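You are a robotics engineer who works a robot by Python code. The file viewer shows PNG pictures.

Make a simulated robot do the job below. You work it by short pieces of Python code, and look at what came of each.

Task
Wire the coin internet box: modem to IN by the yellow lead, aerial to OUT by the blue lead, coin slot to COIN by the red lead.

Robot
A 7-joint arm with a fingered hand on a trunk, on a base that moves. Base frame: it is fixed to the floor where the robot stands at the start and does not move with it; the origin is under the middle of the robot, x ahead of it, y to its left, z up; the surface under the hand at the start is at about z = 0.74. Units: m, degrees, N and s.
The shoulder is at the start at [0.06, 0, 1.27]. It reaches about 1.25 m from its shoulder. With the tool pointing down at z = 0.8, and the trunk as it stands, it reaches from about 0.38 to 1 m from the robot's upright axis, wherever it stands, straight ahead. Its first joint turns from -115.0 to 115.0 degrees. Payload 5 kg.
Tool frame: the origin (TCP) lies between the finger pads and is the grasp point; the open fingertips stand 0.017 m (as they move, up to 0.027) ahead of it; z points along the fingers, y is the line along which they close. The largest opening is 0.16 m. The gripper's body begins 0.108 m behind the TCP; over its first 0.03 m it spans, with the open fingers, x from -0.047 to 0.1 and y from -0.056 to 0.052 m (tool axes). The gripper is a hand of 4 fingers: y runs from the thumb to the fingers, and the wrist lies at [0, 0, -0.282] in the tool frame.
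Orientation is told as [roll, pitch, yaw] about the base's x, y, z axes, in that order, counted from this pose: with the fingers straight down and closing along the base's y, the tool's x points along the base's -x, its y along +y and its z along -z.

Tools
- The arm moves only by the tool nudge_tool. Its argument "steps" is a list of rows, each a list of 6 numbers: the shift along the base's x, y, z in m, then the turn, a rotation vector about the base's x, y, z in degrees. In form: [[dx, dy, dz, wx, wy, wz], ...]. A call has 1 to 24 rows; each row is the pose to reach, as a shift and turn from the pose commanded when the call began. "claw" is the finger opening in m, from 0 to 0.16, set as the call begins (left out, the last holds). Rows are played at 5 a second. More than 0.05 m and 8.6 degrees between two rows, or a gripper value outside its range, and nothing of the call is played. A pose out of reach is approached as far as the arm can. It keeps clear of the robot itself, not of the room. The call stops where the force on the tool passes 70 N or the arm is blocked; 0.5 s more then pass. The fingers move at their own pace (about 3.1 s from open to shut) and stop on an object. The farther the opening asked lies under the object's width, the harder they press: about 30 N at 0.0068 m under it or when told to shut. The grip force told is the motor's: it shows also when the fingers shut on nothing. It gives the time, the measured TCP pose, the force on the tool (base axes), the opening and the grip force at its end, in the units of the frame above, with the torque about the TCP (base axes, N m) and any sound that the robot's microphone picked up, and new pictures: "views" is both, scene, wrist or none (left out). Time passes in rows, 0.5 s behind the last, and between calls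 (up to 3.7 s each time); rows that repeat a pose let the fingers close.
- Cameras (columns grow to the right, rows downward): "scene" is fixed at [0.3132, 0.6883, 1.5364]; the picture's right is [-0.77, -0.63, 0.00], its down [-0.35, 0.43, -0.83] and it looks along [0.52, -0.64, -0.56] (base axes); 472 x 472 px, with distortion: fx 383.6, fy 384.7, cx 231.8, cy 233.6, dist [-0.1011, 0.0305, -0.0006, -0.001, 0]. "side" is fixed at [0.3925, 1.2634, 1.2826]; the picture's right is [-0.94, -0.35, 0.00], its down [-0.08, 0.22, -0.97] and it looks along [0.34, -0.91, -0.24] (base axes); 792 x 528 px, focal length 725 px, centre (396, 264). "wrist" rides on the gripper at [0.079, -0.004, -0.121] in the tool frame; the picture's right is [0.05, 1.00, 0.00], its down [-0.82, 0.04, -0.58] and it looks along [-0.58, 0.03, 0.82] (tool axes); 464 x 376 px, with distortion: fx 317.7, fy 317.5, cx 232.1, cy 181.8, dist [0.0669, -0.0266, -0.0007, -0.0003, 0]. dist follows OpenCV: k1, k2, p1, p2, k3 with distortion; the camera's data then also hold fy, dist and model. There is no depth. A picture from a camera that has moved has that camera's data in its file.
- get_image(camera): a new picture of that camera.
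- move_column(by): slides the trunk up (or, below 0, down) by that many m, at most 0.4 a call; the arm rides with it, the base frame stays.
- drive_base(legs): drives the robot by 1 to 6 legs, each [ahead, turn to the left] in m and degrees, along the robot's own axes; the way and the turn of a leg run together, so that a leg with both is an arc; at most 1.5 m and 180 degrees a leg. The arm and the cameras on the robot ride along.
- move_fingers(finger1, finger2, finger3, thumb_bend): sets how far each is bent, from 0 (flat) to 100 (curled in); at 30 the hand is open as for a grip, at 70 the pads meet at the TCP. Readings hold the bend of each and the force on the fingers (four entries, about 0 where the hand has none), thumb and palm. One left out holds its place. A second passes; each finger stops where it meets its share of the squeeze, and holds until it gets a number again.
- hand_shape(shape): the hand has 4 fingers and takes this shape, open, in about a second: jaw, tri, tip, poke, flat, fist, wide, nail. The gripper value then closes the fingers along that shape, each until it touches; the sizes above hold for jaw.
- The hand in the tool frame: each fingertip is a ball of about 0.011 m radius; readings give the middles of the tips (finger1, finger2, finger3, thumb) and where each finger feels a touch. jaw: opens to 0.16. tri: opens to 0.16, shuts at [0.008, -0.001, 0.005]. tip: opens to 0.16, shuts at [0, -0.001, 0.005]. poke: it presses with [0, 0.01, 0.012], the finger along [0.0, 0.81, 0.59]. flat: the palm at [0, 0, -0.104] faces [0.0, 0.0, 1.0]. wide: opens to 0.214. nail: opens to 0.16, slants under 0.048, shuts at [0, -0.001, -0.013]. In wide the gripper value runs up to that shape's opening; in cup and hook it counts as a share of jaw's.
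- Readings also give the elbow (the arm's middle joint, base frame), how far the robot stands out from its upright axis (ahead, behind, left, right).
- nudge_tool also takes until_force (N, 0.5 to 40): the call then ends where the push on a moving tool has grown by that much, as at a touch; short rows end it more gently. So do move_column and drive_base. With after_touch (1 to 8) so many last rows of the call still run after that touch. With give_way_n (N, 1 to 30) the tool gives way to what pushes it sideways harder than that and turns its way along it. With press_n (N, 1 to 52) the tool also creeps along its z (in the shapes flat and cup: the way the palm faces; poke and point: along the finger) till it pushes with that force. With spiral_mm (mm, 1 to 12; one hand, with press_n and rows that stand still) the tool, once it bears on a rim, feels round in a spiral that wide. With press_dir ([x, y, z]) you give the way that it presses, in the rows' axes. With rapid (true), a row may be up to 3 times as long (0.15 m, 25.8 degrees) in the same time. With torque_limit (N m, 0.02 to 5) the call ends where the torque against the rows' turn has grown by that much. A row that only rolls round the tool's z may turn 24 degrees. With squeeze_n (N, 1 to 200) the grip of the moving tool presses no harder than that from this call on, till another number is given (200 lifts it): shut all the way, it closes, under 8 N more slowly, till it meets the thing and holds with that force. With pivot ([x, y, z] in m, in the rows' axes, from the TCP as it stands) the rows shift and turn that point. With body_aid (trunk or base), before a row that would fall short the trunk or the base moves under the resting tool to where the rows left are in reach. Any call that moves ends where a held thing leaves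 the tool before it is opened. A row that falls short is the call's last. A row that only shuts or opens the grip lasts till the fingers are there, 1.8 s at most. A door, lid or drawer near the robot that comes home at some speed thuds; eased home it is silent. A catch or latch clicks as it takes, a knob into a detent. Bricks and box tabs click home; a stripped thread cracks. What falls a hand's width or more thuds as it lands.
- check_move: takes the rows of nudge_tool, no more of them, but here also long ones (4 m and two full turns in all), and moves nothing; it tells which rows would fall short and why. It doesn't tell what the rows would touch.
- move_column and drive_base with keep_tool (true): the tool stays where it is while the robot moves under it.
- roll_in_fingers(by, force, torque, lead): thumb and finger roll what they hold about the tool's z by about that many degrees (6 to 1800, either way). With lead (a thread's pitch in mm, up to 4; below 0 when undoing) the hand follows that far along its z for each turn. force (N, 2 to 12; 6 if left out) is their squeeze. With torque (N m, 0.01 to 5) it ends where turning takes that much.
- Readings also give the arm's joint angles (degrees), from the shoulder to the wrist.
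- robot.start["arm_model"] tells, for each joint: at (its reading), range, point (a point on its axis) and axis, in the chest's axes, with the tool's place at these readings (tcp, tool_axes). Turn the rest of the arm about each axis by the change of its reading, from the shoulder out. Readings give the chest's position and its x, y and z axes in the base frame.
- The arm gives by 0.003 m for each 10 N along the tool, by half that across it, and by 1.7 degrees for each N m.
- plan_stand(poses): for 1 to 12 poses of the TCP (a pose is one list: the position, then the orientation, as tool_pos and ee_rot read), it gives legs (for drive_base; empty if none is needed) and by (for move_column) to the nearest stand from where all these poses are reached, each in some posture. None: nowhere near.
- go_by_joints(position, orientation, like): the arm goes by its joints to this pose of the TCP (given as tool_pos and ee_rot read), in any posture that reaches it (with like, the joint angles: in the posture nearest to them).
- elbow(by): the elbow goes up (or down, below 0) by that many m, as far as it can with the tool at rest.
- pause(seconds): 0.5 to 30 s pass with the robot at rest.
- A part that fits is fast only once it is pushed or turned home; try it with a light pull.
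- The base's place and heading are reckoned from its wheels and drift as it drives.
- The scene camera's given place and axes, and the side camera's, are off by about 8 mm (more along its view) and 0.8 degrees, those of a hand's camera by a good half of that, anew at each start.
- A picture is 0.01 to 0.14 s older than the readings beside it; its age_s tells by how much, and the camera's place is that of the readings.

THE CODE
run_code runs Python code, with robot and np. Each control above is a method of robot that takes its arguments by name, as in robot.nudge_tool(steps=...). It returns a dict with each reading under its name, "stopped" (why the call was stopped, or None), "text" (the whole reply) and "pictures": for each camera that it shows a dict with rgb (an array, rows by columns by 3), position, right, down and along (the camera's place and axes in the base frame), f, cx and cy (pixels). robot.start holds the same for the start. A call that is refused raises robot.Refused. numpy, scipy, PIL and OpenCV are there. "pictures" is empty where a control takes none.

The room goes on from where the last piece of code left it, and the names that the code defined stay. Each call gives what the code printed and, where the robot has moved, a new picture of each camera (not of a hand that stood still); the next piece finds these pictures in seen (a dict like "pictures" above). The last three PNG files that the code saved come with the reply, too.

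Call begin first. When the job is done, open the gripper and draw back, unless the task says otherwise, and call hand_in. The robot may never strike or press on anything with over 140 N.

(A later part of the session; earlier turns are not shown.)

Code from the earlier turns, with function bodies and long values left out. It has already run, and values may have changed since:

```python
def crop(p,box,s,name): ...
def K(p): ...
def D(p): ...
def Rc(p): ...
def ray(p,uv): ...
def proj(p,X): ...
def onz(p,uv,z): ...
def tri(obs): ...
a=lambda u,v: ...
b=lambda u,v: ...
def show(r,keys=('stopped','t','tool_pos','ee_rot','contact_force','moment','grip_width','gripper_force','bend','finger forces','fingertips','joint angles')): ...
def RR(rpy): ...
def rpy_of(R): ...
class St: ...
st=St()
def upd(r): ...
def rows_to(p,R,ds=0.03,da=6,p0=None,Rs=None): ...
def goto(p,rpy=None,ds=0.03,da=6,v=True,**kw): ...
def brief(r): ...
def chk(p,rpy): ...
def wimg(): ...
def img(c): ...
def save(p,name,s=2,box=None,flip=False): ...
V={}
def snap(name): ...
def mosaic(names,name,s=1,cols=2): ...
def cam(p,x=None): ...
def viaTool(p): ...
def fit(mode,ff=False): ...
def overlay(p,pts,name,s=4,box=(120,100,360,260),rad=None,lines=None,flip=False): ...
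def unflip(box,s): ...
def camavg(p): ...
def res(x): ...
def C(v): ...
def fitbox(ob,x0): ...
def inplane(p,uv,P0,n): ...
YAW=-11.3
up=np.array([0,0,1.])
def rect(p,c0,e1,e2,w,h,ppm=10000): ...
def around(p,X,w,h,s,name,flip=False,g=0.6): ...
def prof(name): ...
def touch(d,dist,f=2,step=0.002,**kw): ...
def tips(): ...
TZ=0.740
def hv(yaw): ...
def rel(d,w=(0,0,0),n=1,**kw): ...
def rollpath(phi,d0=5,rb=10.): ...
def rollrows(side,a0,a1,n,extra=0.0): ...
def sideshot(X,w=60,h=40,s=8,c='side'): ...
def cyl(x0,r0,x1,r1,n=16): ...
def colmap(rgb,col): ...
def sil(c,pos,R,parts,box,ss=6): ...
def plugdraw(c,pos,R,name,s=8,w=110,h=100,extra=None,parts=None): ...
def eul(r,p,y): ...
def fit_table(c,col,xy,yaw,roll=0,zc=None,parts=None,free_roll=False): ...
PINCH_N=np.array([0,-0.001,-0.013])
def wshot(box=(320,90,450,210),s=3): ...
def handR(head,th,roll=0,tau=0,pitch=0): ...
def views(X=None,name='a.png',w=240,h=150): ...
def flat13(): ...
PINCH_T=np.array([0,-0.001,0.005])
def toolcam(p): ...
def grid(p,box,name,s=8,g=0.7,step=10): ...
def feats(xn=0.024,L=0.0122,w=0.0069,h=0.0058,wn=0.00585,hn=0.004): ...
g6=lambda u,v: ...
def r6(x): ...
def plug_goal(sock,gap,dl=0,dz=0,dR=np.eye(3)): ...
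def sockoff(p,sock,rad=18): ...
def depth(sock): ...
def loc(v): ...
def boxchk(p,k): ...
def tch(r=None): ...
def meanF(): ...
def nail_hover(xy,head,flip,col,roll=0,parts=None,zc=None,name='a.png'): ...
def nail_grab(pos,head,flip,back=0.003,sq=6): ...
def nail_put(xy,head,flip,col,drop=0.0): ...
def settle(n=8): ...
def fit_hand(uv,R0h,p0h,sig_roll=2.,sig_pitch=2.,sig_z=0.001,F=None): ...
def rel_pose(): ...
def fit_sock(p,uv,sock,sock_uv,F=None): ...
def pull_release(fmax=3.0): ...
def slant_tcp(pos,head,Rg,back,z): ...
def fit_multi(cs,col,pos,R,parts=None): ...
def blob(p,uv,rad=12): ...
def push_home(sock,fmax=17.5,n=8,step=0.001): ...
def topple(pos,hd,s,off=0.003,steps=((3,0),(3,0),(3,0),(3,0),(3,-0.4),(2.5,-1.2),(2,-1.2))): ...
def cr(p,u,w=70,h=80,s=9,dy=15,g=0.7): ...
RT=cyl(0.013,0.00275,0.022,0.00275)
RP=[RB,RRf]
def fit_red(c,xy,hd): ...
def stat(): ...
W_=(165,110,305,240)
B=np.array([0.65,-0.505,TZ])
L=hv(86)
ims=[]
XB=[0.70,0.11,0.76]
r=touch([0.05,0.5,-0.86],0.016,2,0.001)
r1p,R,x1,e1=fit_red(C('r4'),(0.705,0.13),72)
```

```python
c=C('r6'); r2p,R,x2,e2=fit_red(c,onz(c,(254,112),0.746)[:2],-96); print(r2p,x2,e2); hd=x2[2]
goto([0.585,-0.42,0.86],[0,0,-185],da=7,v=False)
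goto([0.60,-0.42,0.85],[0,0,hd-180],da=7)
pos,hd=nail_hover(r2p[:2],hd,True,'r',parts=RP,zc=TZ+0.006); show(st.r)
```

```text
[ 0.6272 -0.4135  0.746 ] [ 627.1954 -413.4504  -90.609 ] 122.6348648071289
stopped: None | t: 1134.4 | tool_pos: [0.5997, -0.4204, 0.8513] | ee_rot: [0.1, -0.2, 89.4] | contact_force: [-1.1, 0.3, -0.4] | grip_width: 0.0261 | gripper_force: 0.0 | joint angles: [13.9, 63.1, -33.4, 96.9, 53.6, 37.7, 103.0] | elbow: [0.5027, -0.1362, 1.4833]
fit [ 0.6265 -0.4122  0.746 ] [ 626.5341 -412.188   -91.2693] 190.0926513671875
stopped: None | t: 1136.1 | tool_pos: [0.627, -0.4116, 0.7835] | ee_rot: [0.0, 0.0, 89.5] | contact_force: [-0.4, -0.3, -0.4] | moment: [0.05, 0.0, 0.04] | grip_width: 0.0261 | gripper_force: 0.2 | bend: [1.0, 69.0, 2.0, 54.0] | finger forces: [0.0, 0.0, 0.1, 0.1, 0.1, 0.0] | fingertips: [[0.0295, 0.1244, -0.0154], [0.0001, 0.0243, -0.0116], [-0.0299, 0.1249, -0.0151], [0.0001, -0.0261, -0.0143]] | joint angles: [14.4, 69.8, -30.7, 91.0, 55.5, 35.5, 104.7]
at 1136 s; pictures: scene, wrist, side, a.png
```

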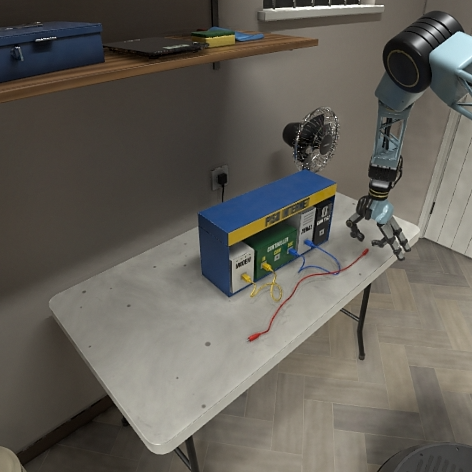

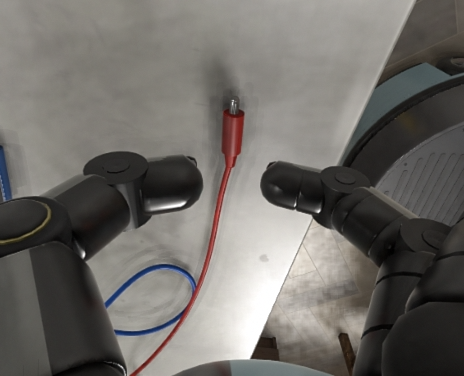

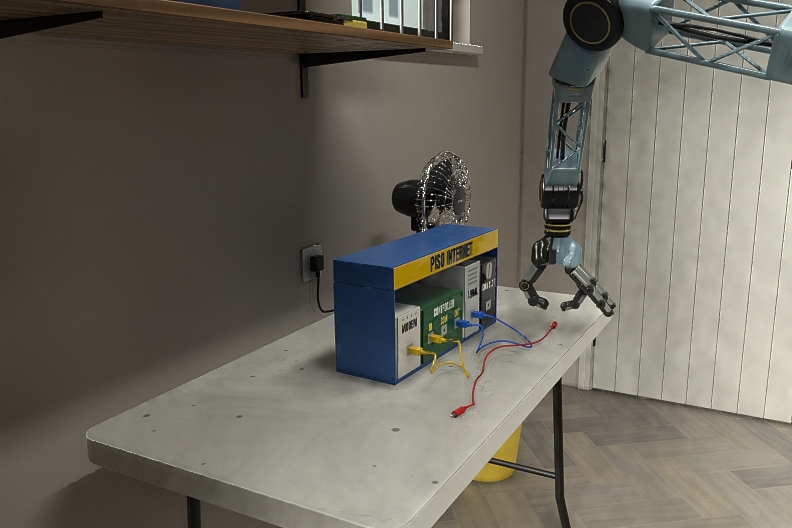

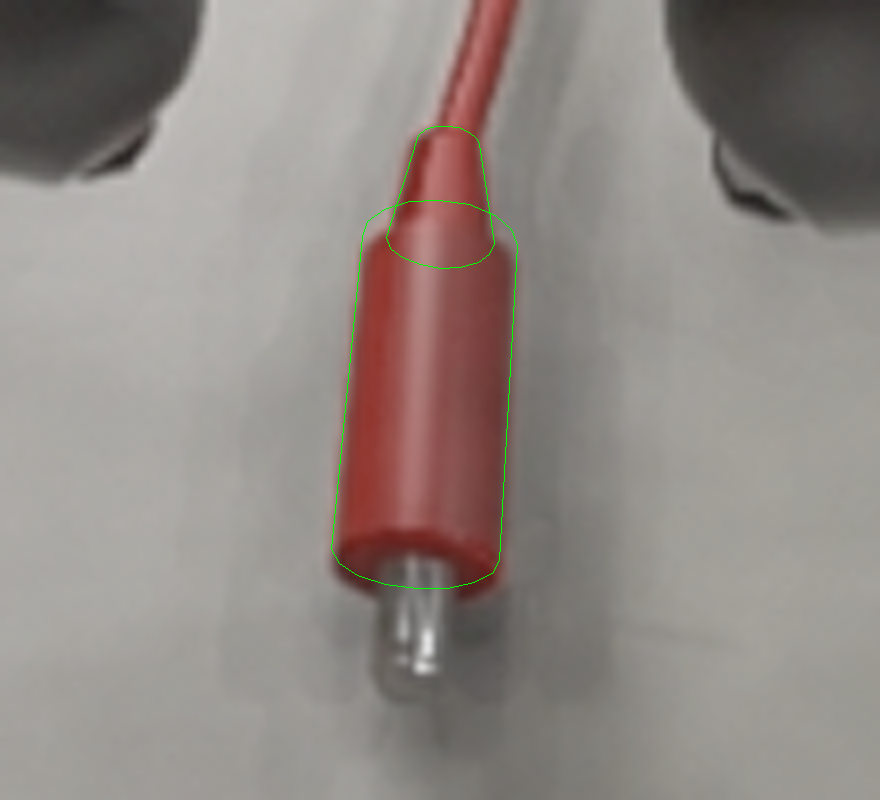

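```python
def nail_close(pos,head,flip,back=0.0,sq=5,lift=0.008):
    Rg=RR([0,0,head+(180 if flip else 0)]); tcp=pos-hv(head)*back-Rg@PINCH_N; tcp[2]=TZ+0.011
    goto(tcp,Rg,ds=0.012,v=False)
    r=touch([0,0,-1],0.016,2.5,0.001); print(st.p,r['finger forces'])
    W_=(165,120,305,240); ims=[wshot(W_)]
    r=upd(robot.nudge_tool(steps=[[0]*6]*6,claw=0.0,squeeze_n=sq,press_n=3)); stat(); ims.append(wshot(W_))
    r=rel([0,0,lift],n=3); stat(); ims.append(wshot(W_)); return ims
r2p=pos+hv(hd)*0.0008
ims=nail_close(r2p,hd,True,back=0.001)
goto([0.6025,-0.42,st.p[2]],[0,0,-78+180],ds=0.006,da=3,v=False); stat(); ims.append(wshot((165,120,305,240)))
r=touch([0,0,-1],0.014,2,0.001); stat()
upd(robot.nudge_tool(steps=[[0,0,0.0005,0,0,0]]*5,claw=0.024)); ims.append(wshot((165,120,305,240))); upd(robot.pause(seconds=1))
rel([0,0,0.035],n=4); p=snap('np'); mosaic(ims,'b.png',1,5)
r2p,R,x2,e2=fit_red(C(p),(0.6025,-0.42),-78); print(r2p,x2,e2); plugdraw(C(p),r2p,R,'a.png',parts=[(q,(0,255,0)) for q in RP+[RT]])
```

```text
[ 0.6257 -0.4126  0.7388] [0.0, 0.8, 0.1, 0.0, 0.1, 0.0]
1142.7 None [ 0.626 -0.413  0.737] 0.0068 [0.1, 5.0, 0.0, 0.1, 5.3, 0.0] touch: [-, [-0.0009, 0.0048, -0.0086], -, [-0.0003, -0.0113, -0.0081]]
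1143.8 None [ 0.626 -0.413  0.744] 0.0056 [0.1, 3.7, 0.0, 0.0, 3.8, 0.0] touch: [-, [-0.0004, 0.0025, -0.0091], -, [0.0003, -0.0084, -0.0099]]
1145.3 None [ 0.602 -0.42   0.745] 0.0056 [0.0, 3.7, 0.0, 0.1, 3.9, 0.0] touch: [-, [-0.0006, 0.0025, -0.0089], -, [-0.0001, -0.0083, -0.0104]]
1147.5 stopped in row 9: the force on the tool changed by as much as was asked; the commanded pose now lies on the row's line, as far along as the tool got [ 0.603 -0.42   0.739] 0.0057 [0.0, 4.2, 0.1, 0.0, 4.3, 0.1] touch: [-, [0.0002, 0.0047, -0.0087], -, [0.0, -0.0076, -0.0098]]
[ 0.6047 -0.4186  0.746 ] [ 604.696  -418.6403  -79.4272] 216.78924560546875
at 1152 s; pictures: scene, wrist, side, a.png
```

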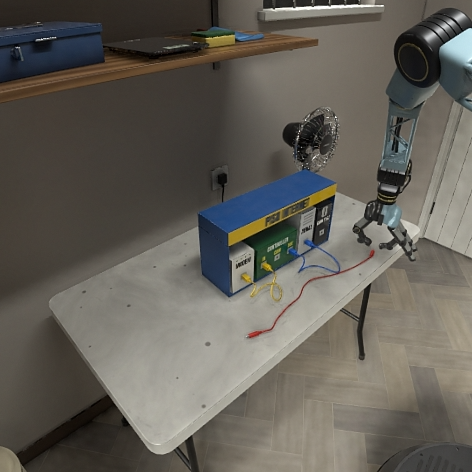

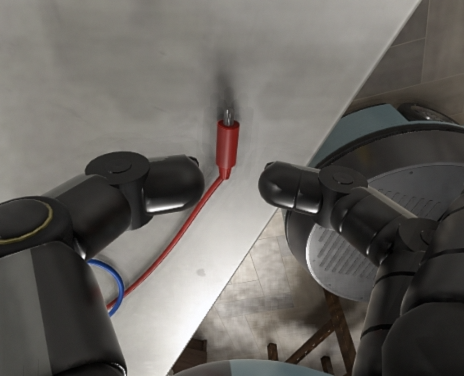

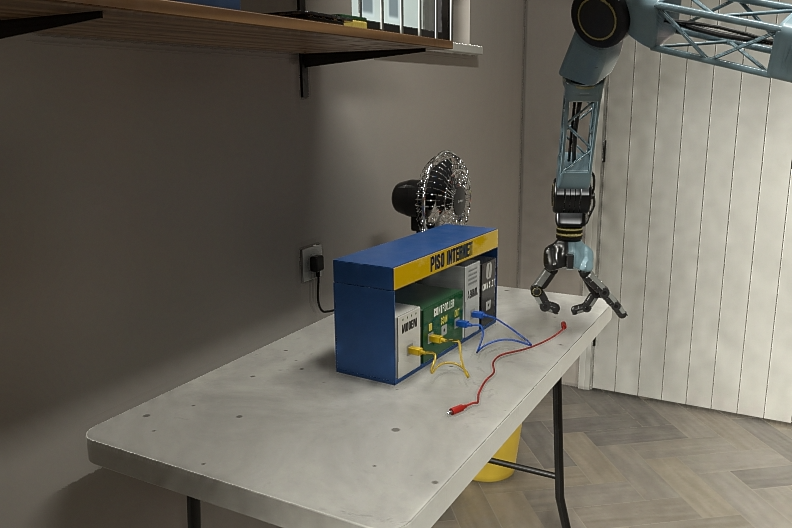

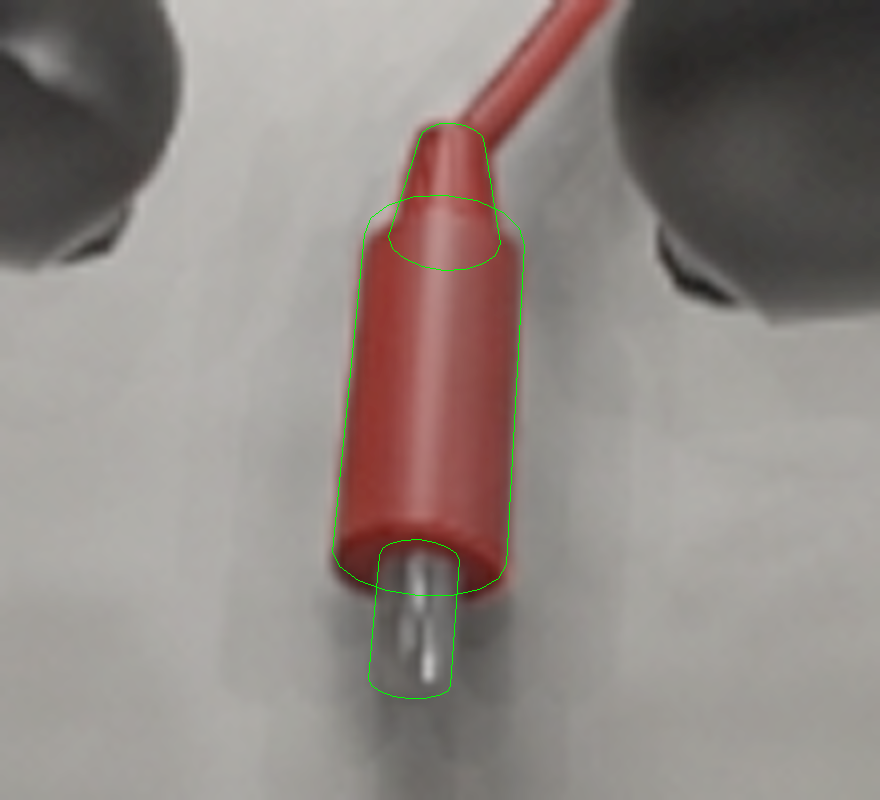

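```python
hd=-79.4
goto([0.59,-0.42,0.90],None,v=False)
upd(robot.hand_shape(shape='tip')); upd(robot.nudge_tool(steps=[[0]*6]*2,claw=0.026))
Rg=handR(hd,72,4,-3)
print(chk([0.60,-0.41,0.88],rpy_of(Rg)))
goto([0.60,-0.41,0.88],Rg,ds=0.02,da=5); pa=snap('sh0')
goto(slant_tcp(r2p,hd,Rg,0.006,TZ+0.045),Rg,ds=0.012)
p=snap('sh')
pos,R,x,e=fit_red(C(p),r2p[:2],hd); print(pos,x,e)
plugdraw(C(p),pos,R,'a.png',parts=[(q,(0,255,0)) for q in RP+[RT]]); print(tips())
```

```text
every row is in reach
fingertips at the last pose, as now bent (base frame): [[0.477, -0.424, 0.907], [0.579, -0.419, 0.878], [0.475, -0.404, 0.851], [0.628, -0.411, 0.881]]
stopped: None | t: 1161.5 | tool_pos: [0.6012, -0.4096, 0.8812] | ee_rot: [-9.4, 71.8, 88.7] | contact_force: [0.1, 0.1, 0.0] | grip_width: 0.0269 | gripper_force: 0.0 | joint angles: [-7.5, 73.8, -25.3, 111.7, 75.5, -49.0, 103.0] | elbow: [0.5502, 0.0472, 1.3928]
stopped: None | t: 1164.0 | tool_pos: [0.6012, -0.4082, 0.7852] | ee_rot: [-9.7, 71.8, 88.4] | contact_force: [0.1, 0.2, -0.1] | grip_width: 0.0269 | gripper_force: 0.0 | joint angles: [-5.8, 83.9, -22.7, 103.0, 78.1, -50.8, 104.0] | elbow: [0.5611, 0.0364, 1.2982]
[ 0.6045 -0.4198  0.746 ] [ 604.5369 -419.7775  -78.9204] 157.17263793945312
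[[ 0.4749 -0.4207  0.8119]
 [ 0.5787 -0.417   0.782 ]
 [ 0.4753 -0.4011  0.7549]
 [ 0.6275 -0.4087  0.786 ]]
at 1165 s; pictures: scene, wrist, side, a.png
```

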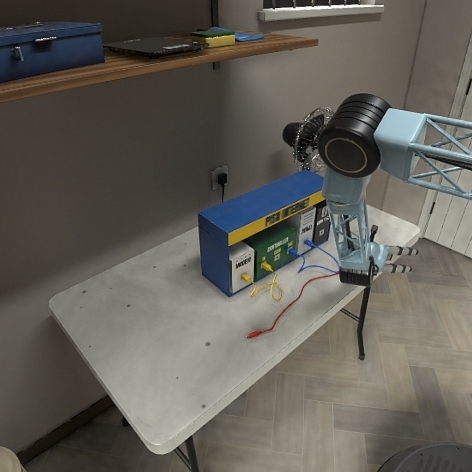

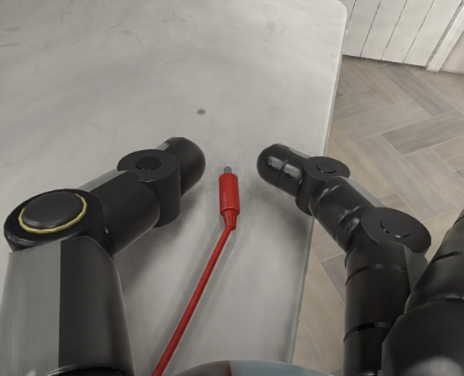

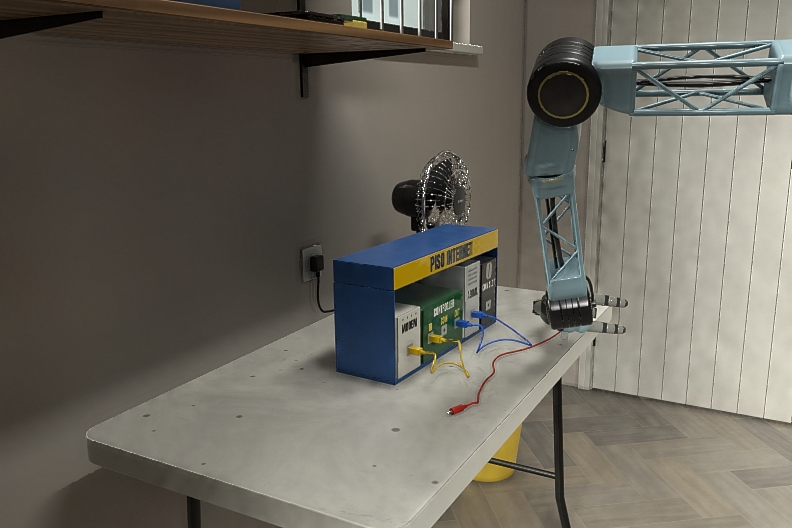

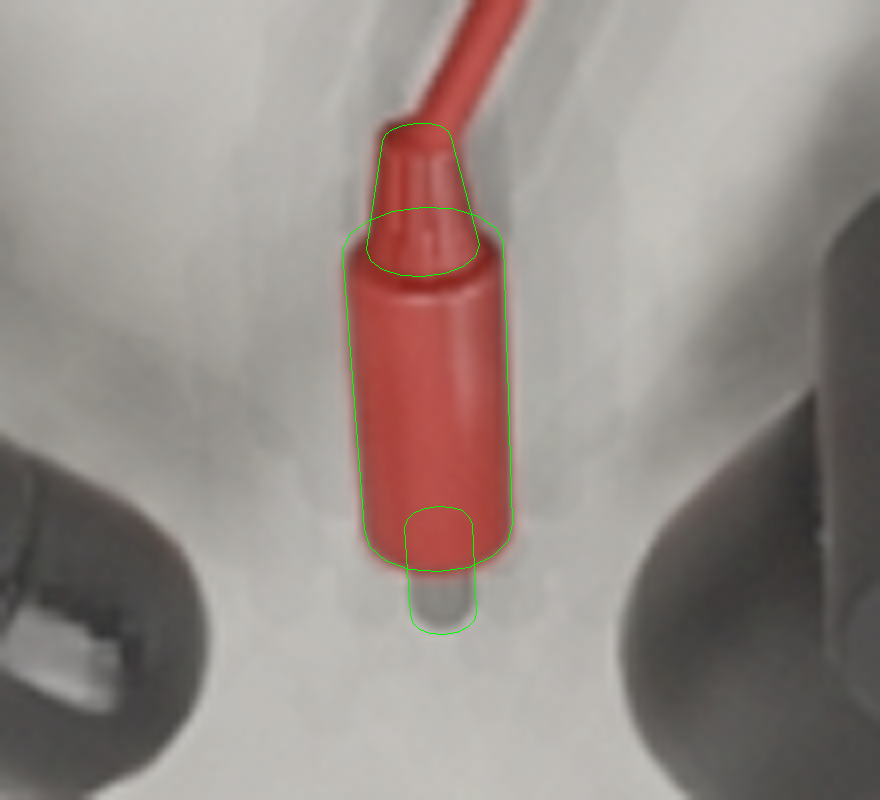

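```python
r2p=pos.copy(); head=-79.0
Rg=handR(head,72,4,-3)
goto(slant_tcp(r2p,head,Rg,0.0065,TZ+0.019),Rg,ds=0.008,v=False)
W_=(165,100,305,230)
r=touch([0,0,-1],0.013,4,0.001); print(st.p+st.R@PINCH_T); stat(); print(tips(),meanF(),st.r['moment']); ims=[wshot(W_,5)]
mosaic(ims,'a.png',1,1)
```

```text
[ 0.6045 -0.4144  0.7509]
1168.4 stopped in row 11: the force on the tool changed by as much as was asked; the commanded pose now lies on the row's line, as far along as the tool got [ 0.603 -0.41   0.752] 0.0266 [0.0, 1.8, 0.0, 0.1, 0.0, 0.0] touch: [-, [-0.0085, 0.0234, 0.0127], -, -]
[[ 0.4771 -0.4237  0.7797]
 [ 0.5807 -0.4189  0.7491]
 [ 0.477  -0.4037  0.7228]
 [ 0.6294 -0.4103  0.7528]] [-0.04  0.97  1.56] [-0.04, 0.02, -0.03]
at 1169 s; pictures: scene, wrist, side, a.png
```

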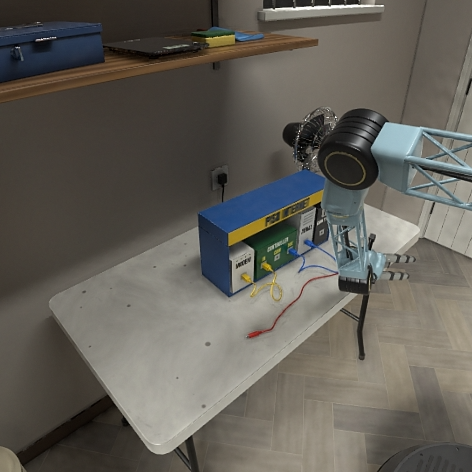

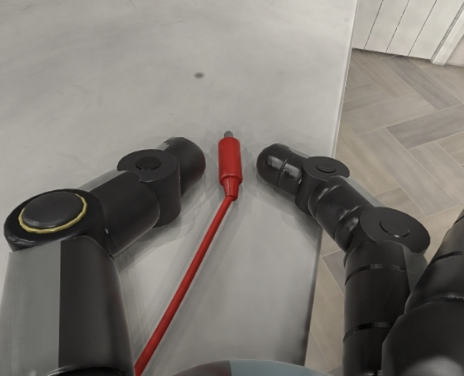

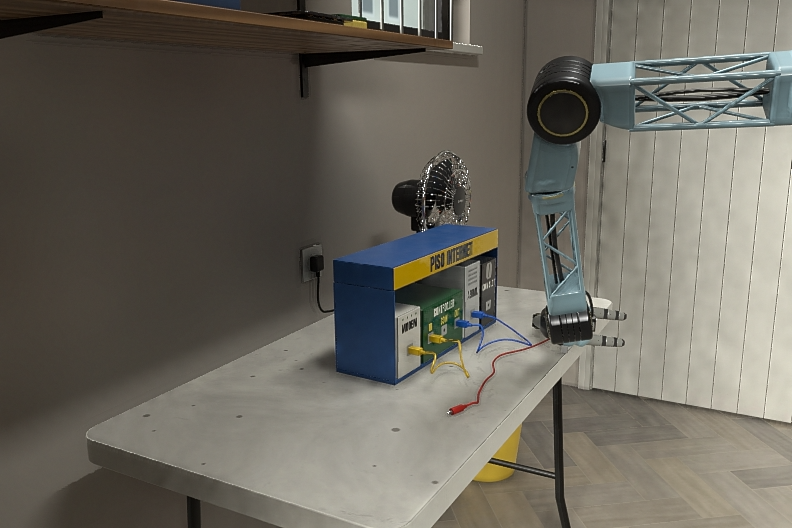

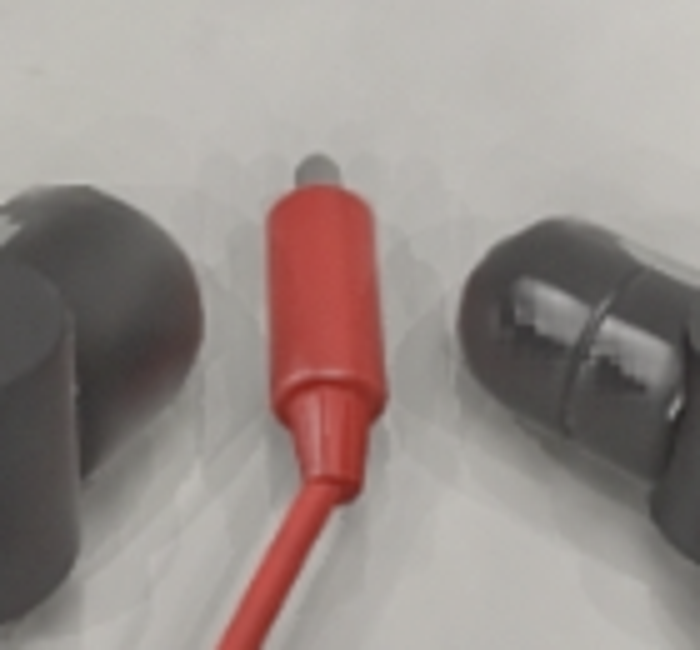

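```python
ims=[wshot(W_,3)]
r=upd(robot.nudge_tool(steps=[[0]*6]*7,claw=0.0,squeeze_n=12,press_n=4.5,press_dir=[0,0,-1])); Rclose=st.R.copy(); print(st.p+st.R@PINCH_T,r['fingertips']); stat(); ims.append(wshot(W_,3))
r=rel([0,0,0.012],n=4); stat(); print(r['fingertips']); ims.append(wshot(W_,3))
upd(robot.pause(seconds=2)); stat(); ims.append(wshot(W_,3)); mosaic(ims,'a.png',1,4)
```

```text
[ 0.6037 -0.4143  0.7507] [[0.0304, 0.0984, 0.0028], [-0.0005, 0.0121, 0.0061], [-0.0312, 0.098, 0.0035], [0.0004, -0.0164, 0.0051]]
1171.7 None [ 0.602 -0.41   0.752] 0.0072 [0.0, 11.1, 0.0, 0.0, 11.5, 0.1] touch: [-, [-0.0037, 0.0047, 0.0065], -, [-0.0035, -0.0083, 0.0057]]
1172.9 None [ 0.603 -0.408  0.761] 0.0084 [0.0, 4.5, 0.1, 0.0, 4.8, 0.0] touch: [-, [-0.0024, 0.0053, 0.006], -, [-0.0032, -0.0067, 0.0049]]
[[0.03, 0.0954, 0.0037], [-0.0005, 0.0121, 0.0061], [-0.0303, 0.0963, 0.0027], [-0.0001, -0.0167, 0.0044]]
1174.9 None [ 0.604 -0.409  0.761] 0.0084 [0.1, 4.6, 0.0, 0.0, 4.6, 0.0] touch: [-, [-0.0025, 0.0055, 0.0064], -, [-0.0029, -0.0071, 0.0046]]
at 1175 s; pictures: scene, wrist, side, a.png
```

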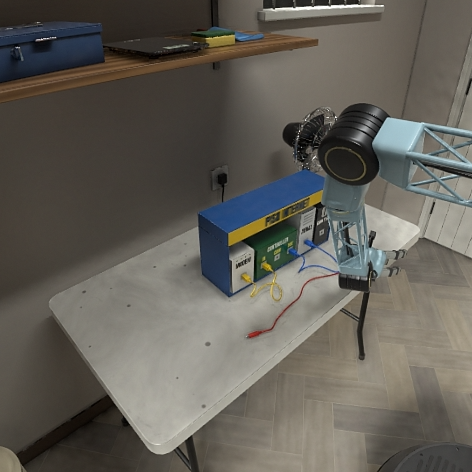

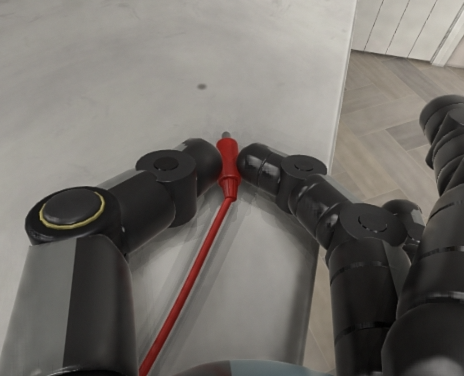

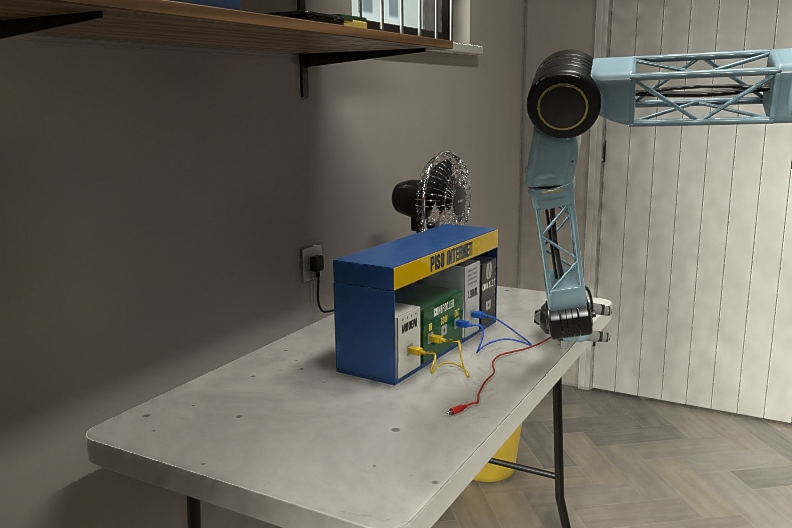

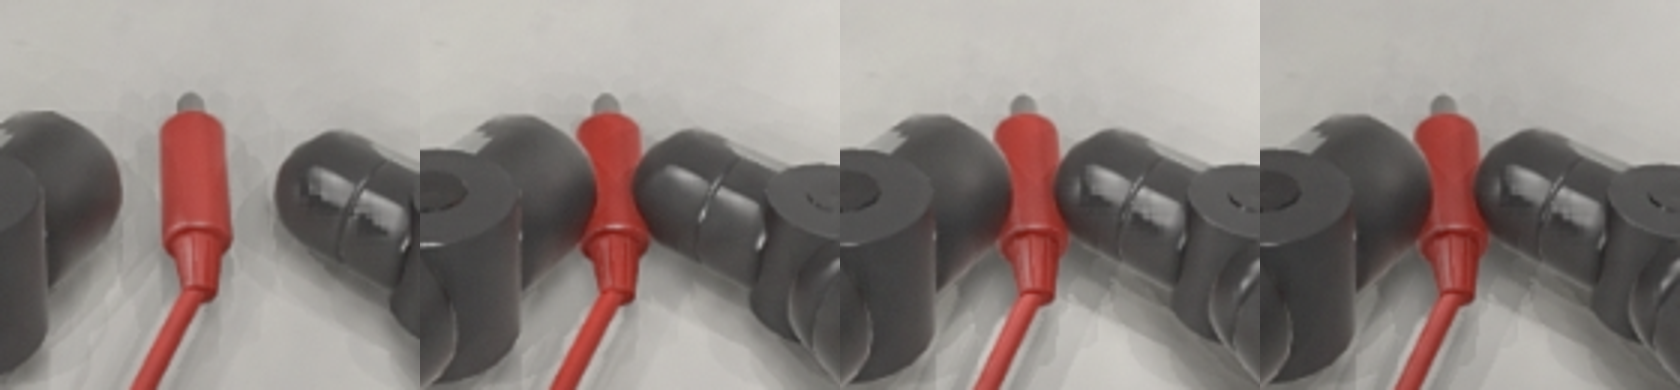

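```python
ims=[wshot(W_,3)]
for sq in (20,30):
    r=upd(robot.nudge_tool(steps=[[0]*6]*6,claw=0.0,squeeze_n=sq)); stat(); upd(robot.pause(seconds=1.5)); stat(); print(st.r['fingertips']); ims.append(wshot(W_,3))
    if st.r['finger forces'][1]<2: break
mosaic(ims,'a.png',1,len(ims))
```

```text
1176.2 None [ 0.604 -0.409  0.761] 0.0068 [0.0, 6.8, 0.1, 0.0, 7.0, 0.0] touch: [-, [-0.0028, 0.004, 0.0061], -, [-0.0032, -0.0071, 0.0047]]
1177.7 None [ 0.604 -0.409  0.761] 0.0068 [0.0, 6.8, 0.0, 0.0, 7.0, 0.0] touch: [-, [-0.0027, 0.0042, 0.0051], -, [-0.0024, -0.0068, 0.0051]]
[[0.0301, 0.0951, 0.0043], [-0.0005, 0.0121, 0.0061], [-0.0299, 0.0954, 0.0043], [-0.0001, -0.0167, 0.0044]]
1179.0 None [ 0.604 -0.409  0.761] 0.0075 [0.0, 11.1, 0.0, 0.0, 11.3, 0.0] touch: [-, [-0.0028, 0.0039, 0.0058], -, [-0.0033, -0.0075, 0.0054]]
1180.5 None [ 0.604 -0.409  0.761] 0.0075 [0.0, 10.9, 0.0, 0.0, 11.2, 0.0] touch: [-, [-0.0032, 0.0047, 0.0058], -, [-0.0035, -0.0072, 0.0053]]
[[0.0301, 0.0951, 0.0043], [0.0003, 0.0115, 0.0062], [-0.0299, 0.0954, 0.0043], [0.0001, -0.0172, 0.0034]]
at 1181 s; pictures: scene, wrist, side, a.png
```

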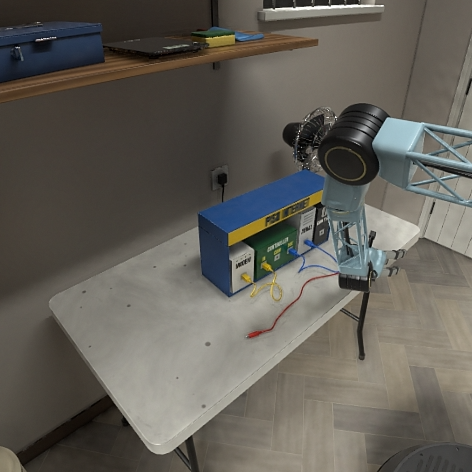

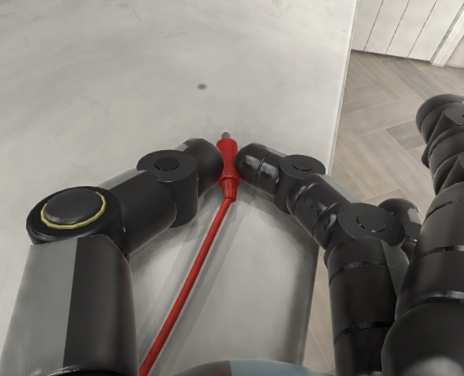

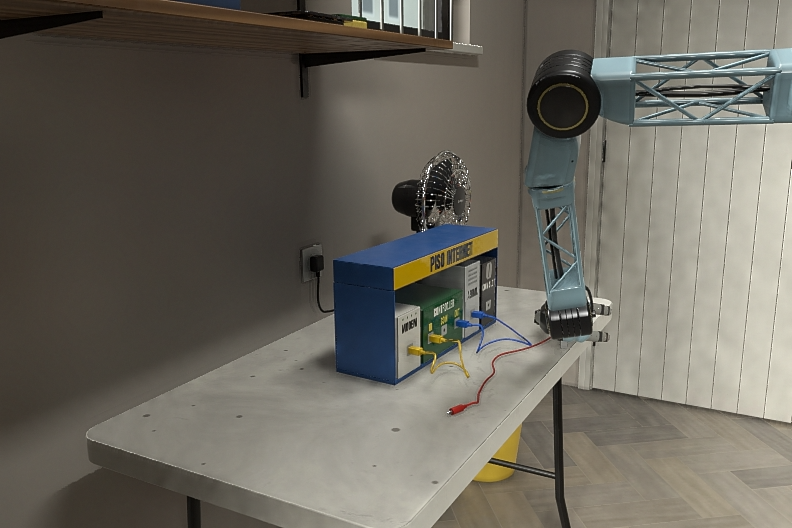

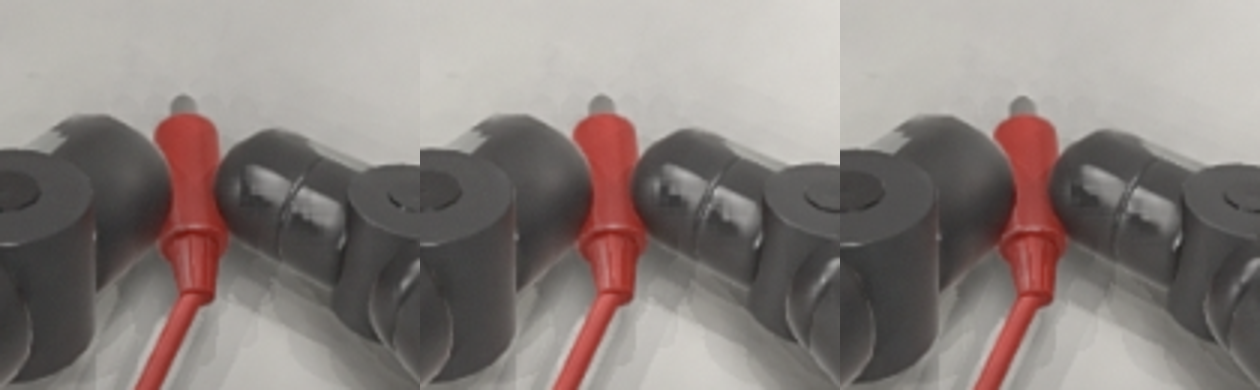

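```python
rel([0,0,0.02],n=3); flat13(); stat(); print(st.r['bend'])
p=snap('h1')
mosaic([sideshot([0.66,-0.22,0.745],110,80,7),sideshot([0.66,-0.22,0.745],110,80,7,'scene')],'a.png',1,2)
save(V['np'],'b.png',4,(40,200,200,376))
```

```text
1182.5 None [ 0.603 -0.409  0.783] 0.131 [0.0, 10.9, 0.0, 0.1, 11.3, 0.1] touch: [-, [-0.0026, 0.0043, 0.0059], -, [-0.0033, -0.0069, 0.0051]]
[0.0, 70.0, 1.0, 67.0]
at 1183 s; pictures: scene, wrist, side, a.png, b.png
```

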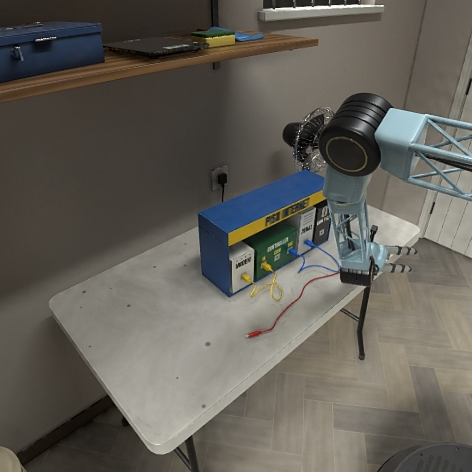

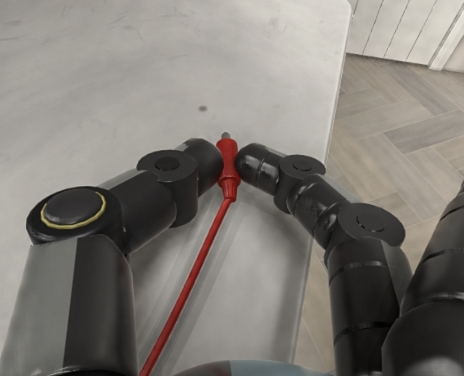

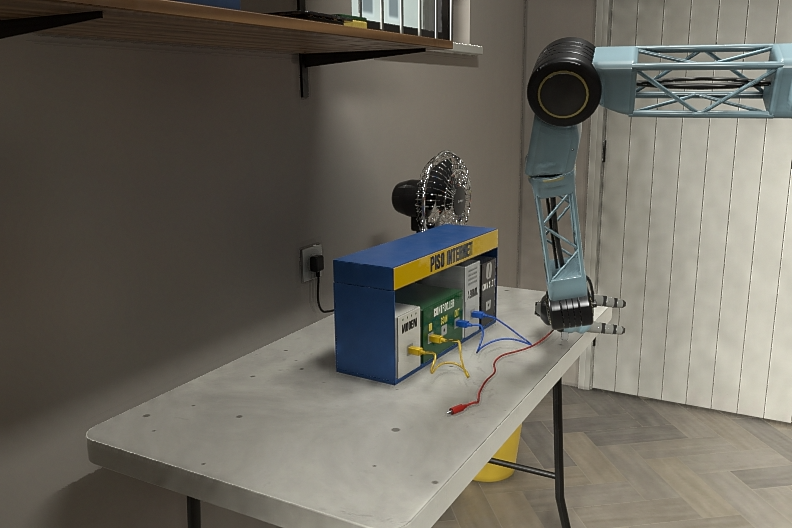

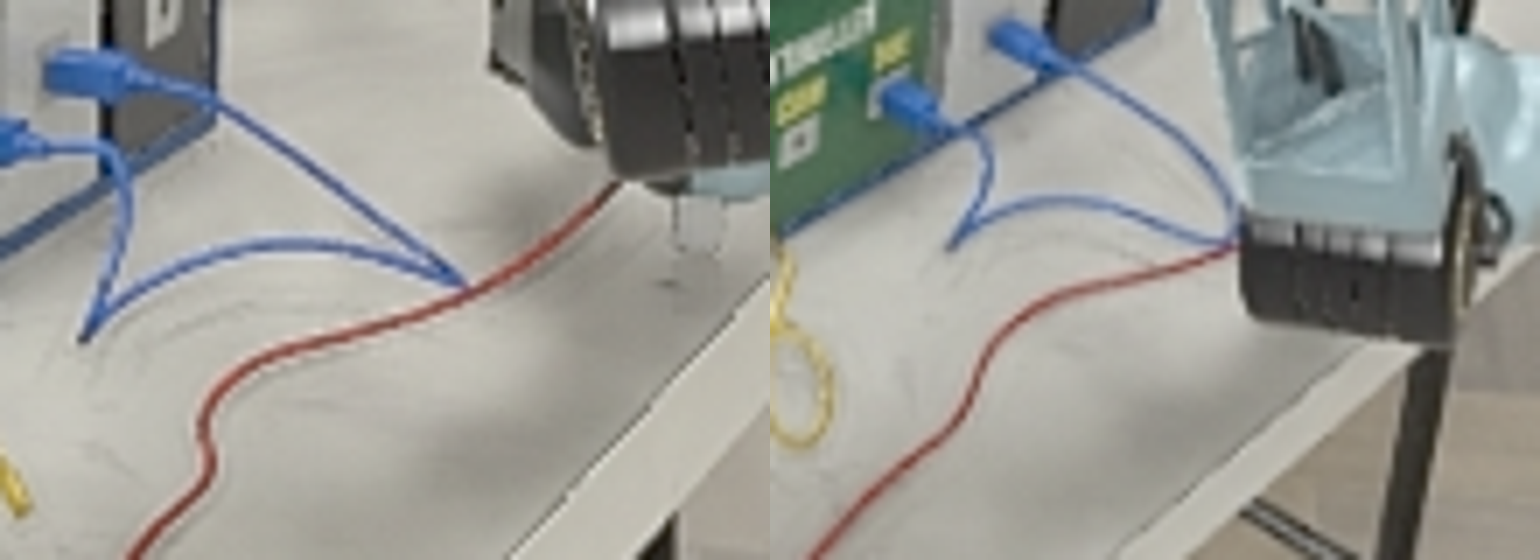

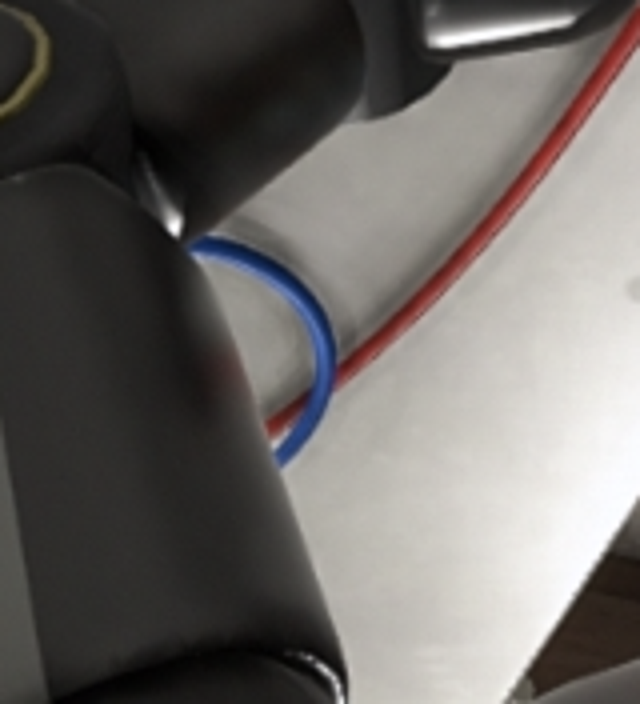

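```python
ims=[]; XB=[0.67,-0.15,0.79]
goto([0.585,-0.41,0.84],None,ds=0.01,v=False)
goto([0.59,-0.39,0.92],None,ds=0.012,v=False); stat(); ims.append(sideshot(XB,230,170,4))
R1=handR(-62,70,2,-3); goto([0.655,-0.33,0.96],R1,ds=0.012,da=3,v=False); stat(); ims.append(sideshot(XB,230,170,4))
mosaic(ims,'a.png',1,2); show(st.r)
```

```text
1186.5 None [ 0.59  -0.389  0.919] 0.1274 [0.0, 10.8, 0.1, 0.0, 11.0, 0.0] touch: [-, [-0.0023, 0.0033, 0.0055], -, [-0.0036, -0.0072, 0.0054]]
1188.6 None [ 0.655 -0.33   0.961] 0.1274 [0.0, 10.8, 0.1, 0.0, 11.0, 0.0] touch: [-, [-0.0032, 0.0041, 0.0054], -, [-0.0029, -0.0069, 0.0052]]
stopped: None | t: 1188.6 | tool_pos: [0.6549, -0.3295, 0.9607] | ee_rot: [-4.0, 70.0, 111.0] | contact_force: [-0.3, 0.2, 0.0] | moment: [-0.02, 0.0, 0.0] | grip_width: 0.1274 | gripper_force: 11.1 | bend: [3.0, 70.0, 1.0, 67.0] | finger forces: [0.0, 10.8, 0.1, 0.0, 11.0, 0.0] | fingertips: [[0.0298, 0.1224, -0.0122], [0.0003, 0.0115, 0.0062], [-0.0302, 0.1249, -0.0137], [0.0001, -0.0172, 0.0034]] | joint angles: [-13.7, 61.2, -26.4, 122.8, 57.7, -50.4, 105.4]
at 1189 s; pictures: scene, wrist, side, a.png
```

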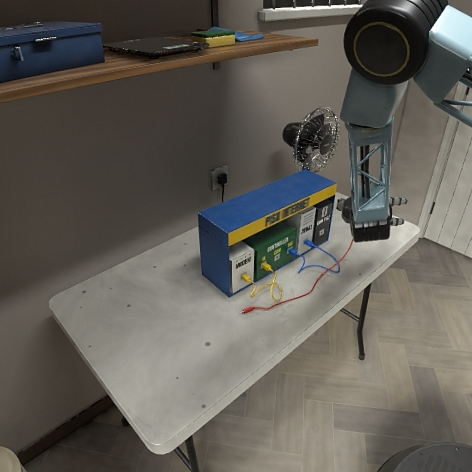

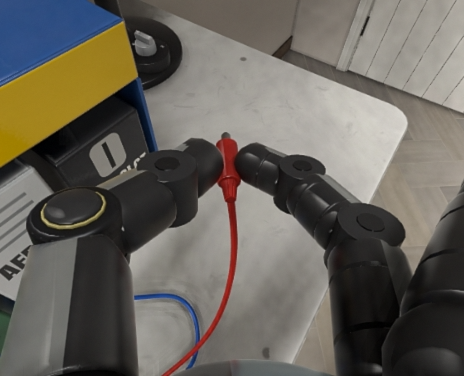

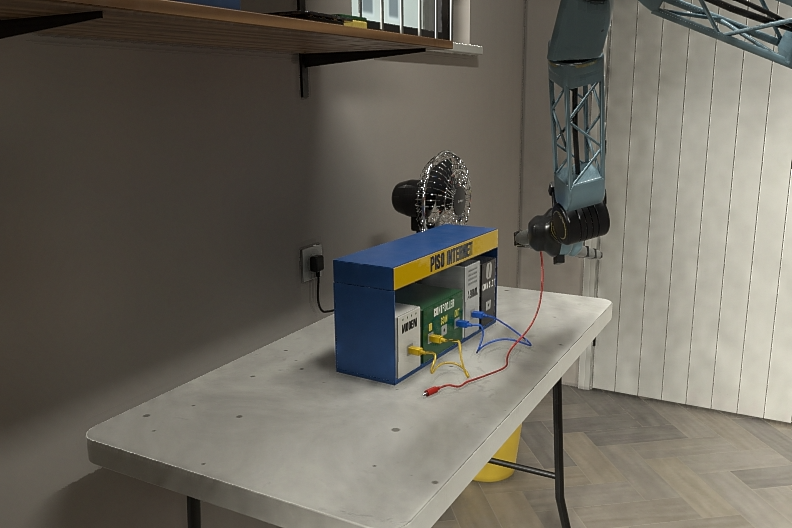

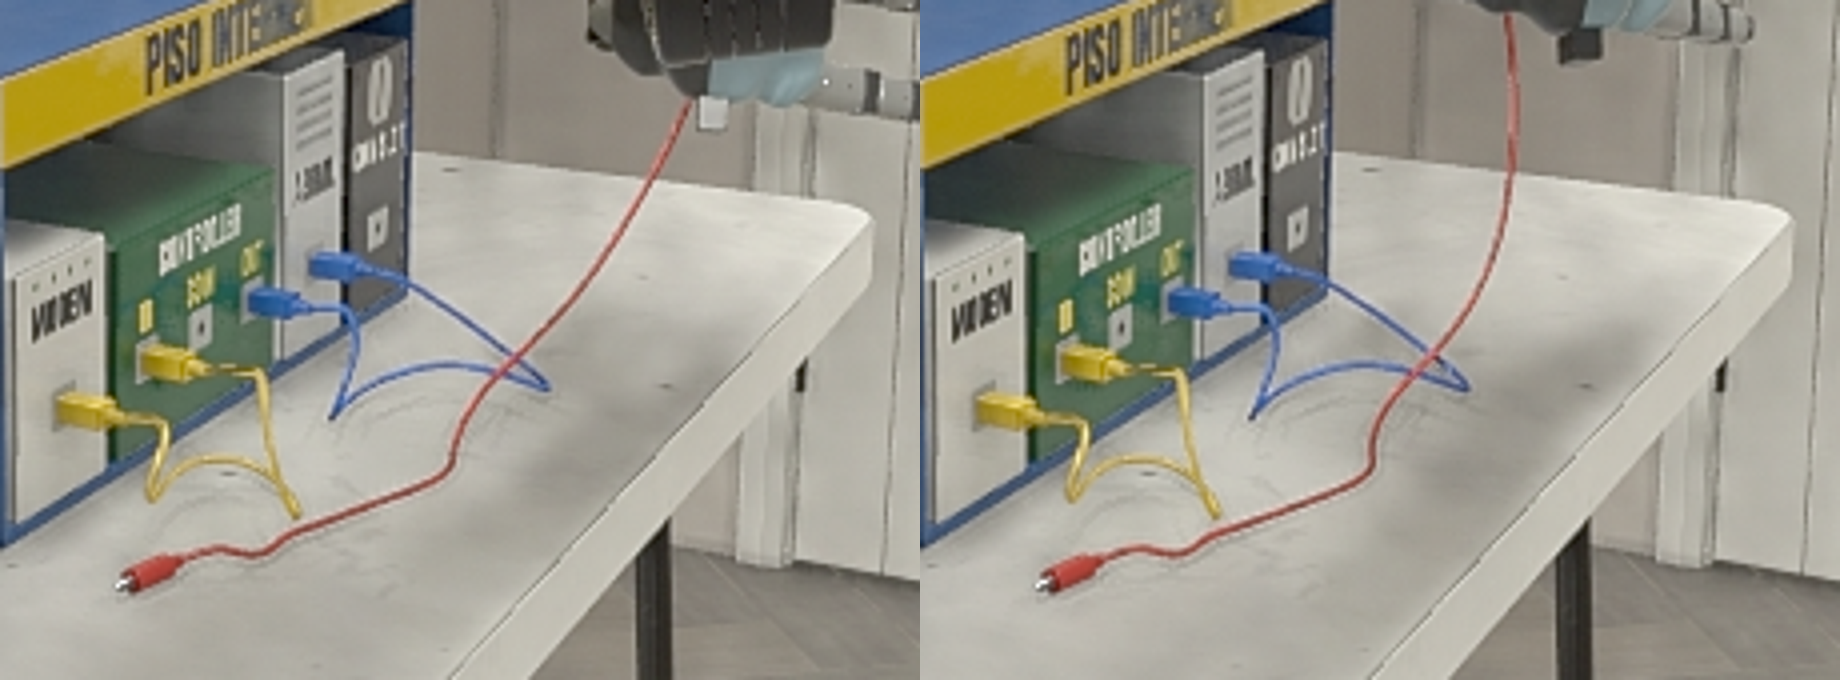

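```python
ims=[]
R2=handR(-35,70,1,-3); goto([0.69,-0.24,0.97],R2,ds=0.012,da=3,v=False); stat()
R3=handR(YAW,70,0,-3); goto([0.725,-0.14,0.96],R3,ds=0.012,da=3,v=False); stat(); ims.append(sideshot(XB,230,170,4))
goto([0.725,-0.125,0.87],R3,ds=0.01,v=False); stat(); ims.append(sideshot(XB,230,170,4))
mosaic(ims,'a.png',1,2); p=snap('h3'); G=grid(p,(190,115,275,220),'b.png',9); show(st.r)
```

```text
1191.1 None [ 0.69 -0.24  0.97] 0.1274 [0.0, 10.7, 0.0, 0.1, 10.9, 0.1] touch: [-, [-0.003, 0.004, 0.0063], -, [-0.0036, -0.0071, 0.0053]]
1193.5 None [ 0.726 -0.139  0.961] 0.1274 [0.1, 10.6, 0.0, 0.0, 10.7, 0.1] touch: [-, [-0.0032, 0.0039, 0.0059], -, [-0.0029, -0.007, 0.005]]
1195.9 None [ 0.725 -0.127  0.87 ] 0.1274 [0.0, 10.6, 0.0, 0.0, 10.5, 0.0] touch: [-, [-0.0035, 0.0037, 0.0058], -, [-0.0034, -0.0065, 0.0047]]
stopped: None | t: 1196.6 | tool_pos: [0.7246, -0.1269, 0.8695] | ee_rot: [3.4, 70.2, 169.0] | contact_force: [-0.3, 0.9, -0.1] | moment: [0.02, 0.01, 0.0] | grip_width: 0.1274 | gripper_force: 10.7 | bend: [3.0, 70.0, 1.0, 67.0] | finger forces: [0.1, 10.6, 0.0, 0.0, 10.6, 0.0] | fingertips: [[0.0298, 0.1224, -0.0122], [0.0003, 0.0115, 0.0062], [-0.0302, 0.1249, -0.0137], [0.0001, -0.0172, 0.0034]] | joint angles: [-16.2, 72.7, -22.8, 125.8, 13.3, -79.7, 115.4]
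at 1197 s; pictures: scene, wrist, side, a.png, b.png
```

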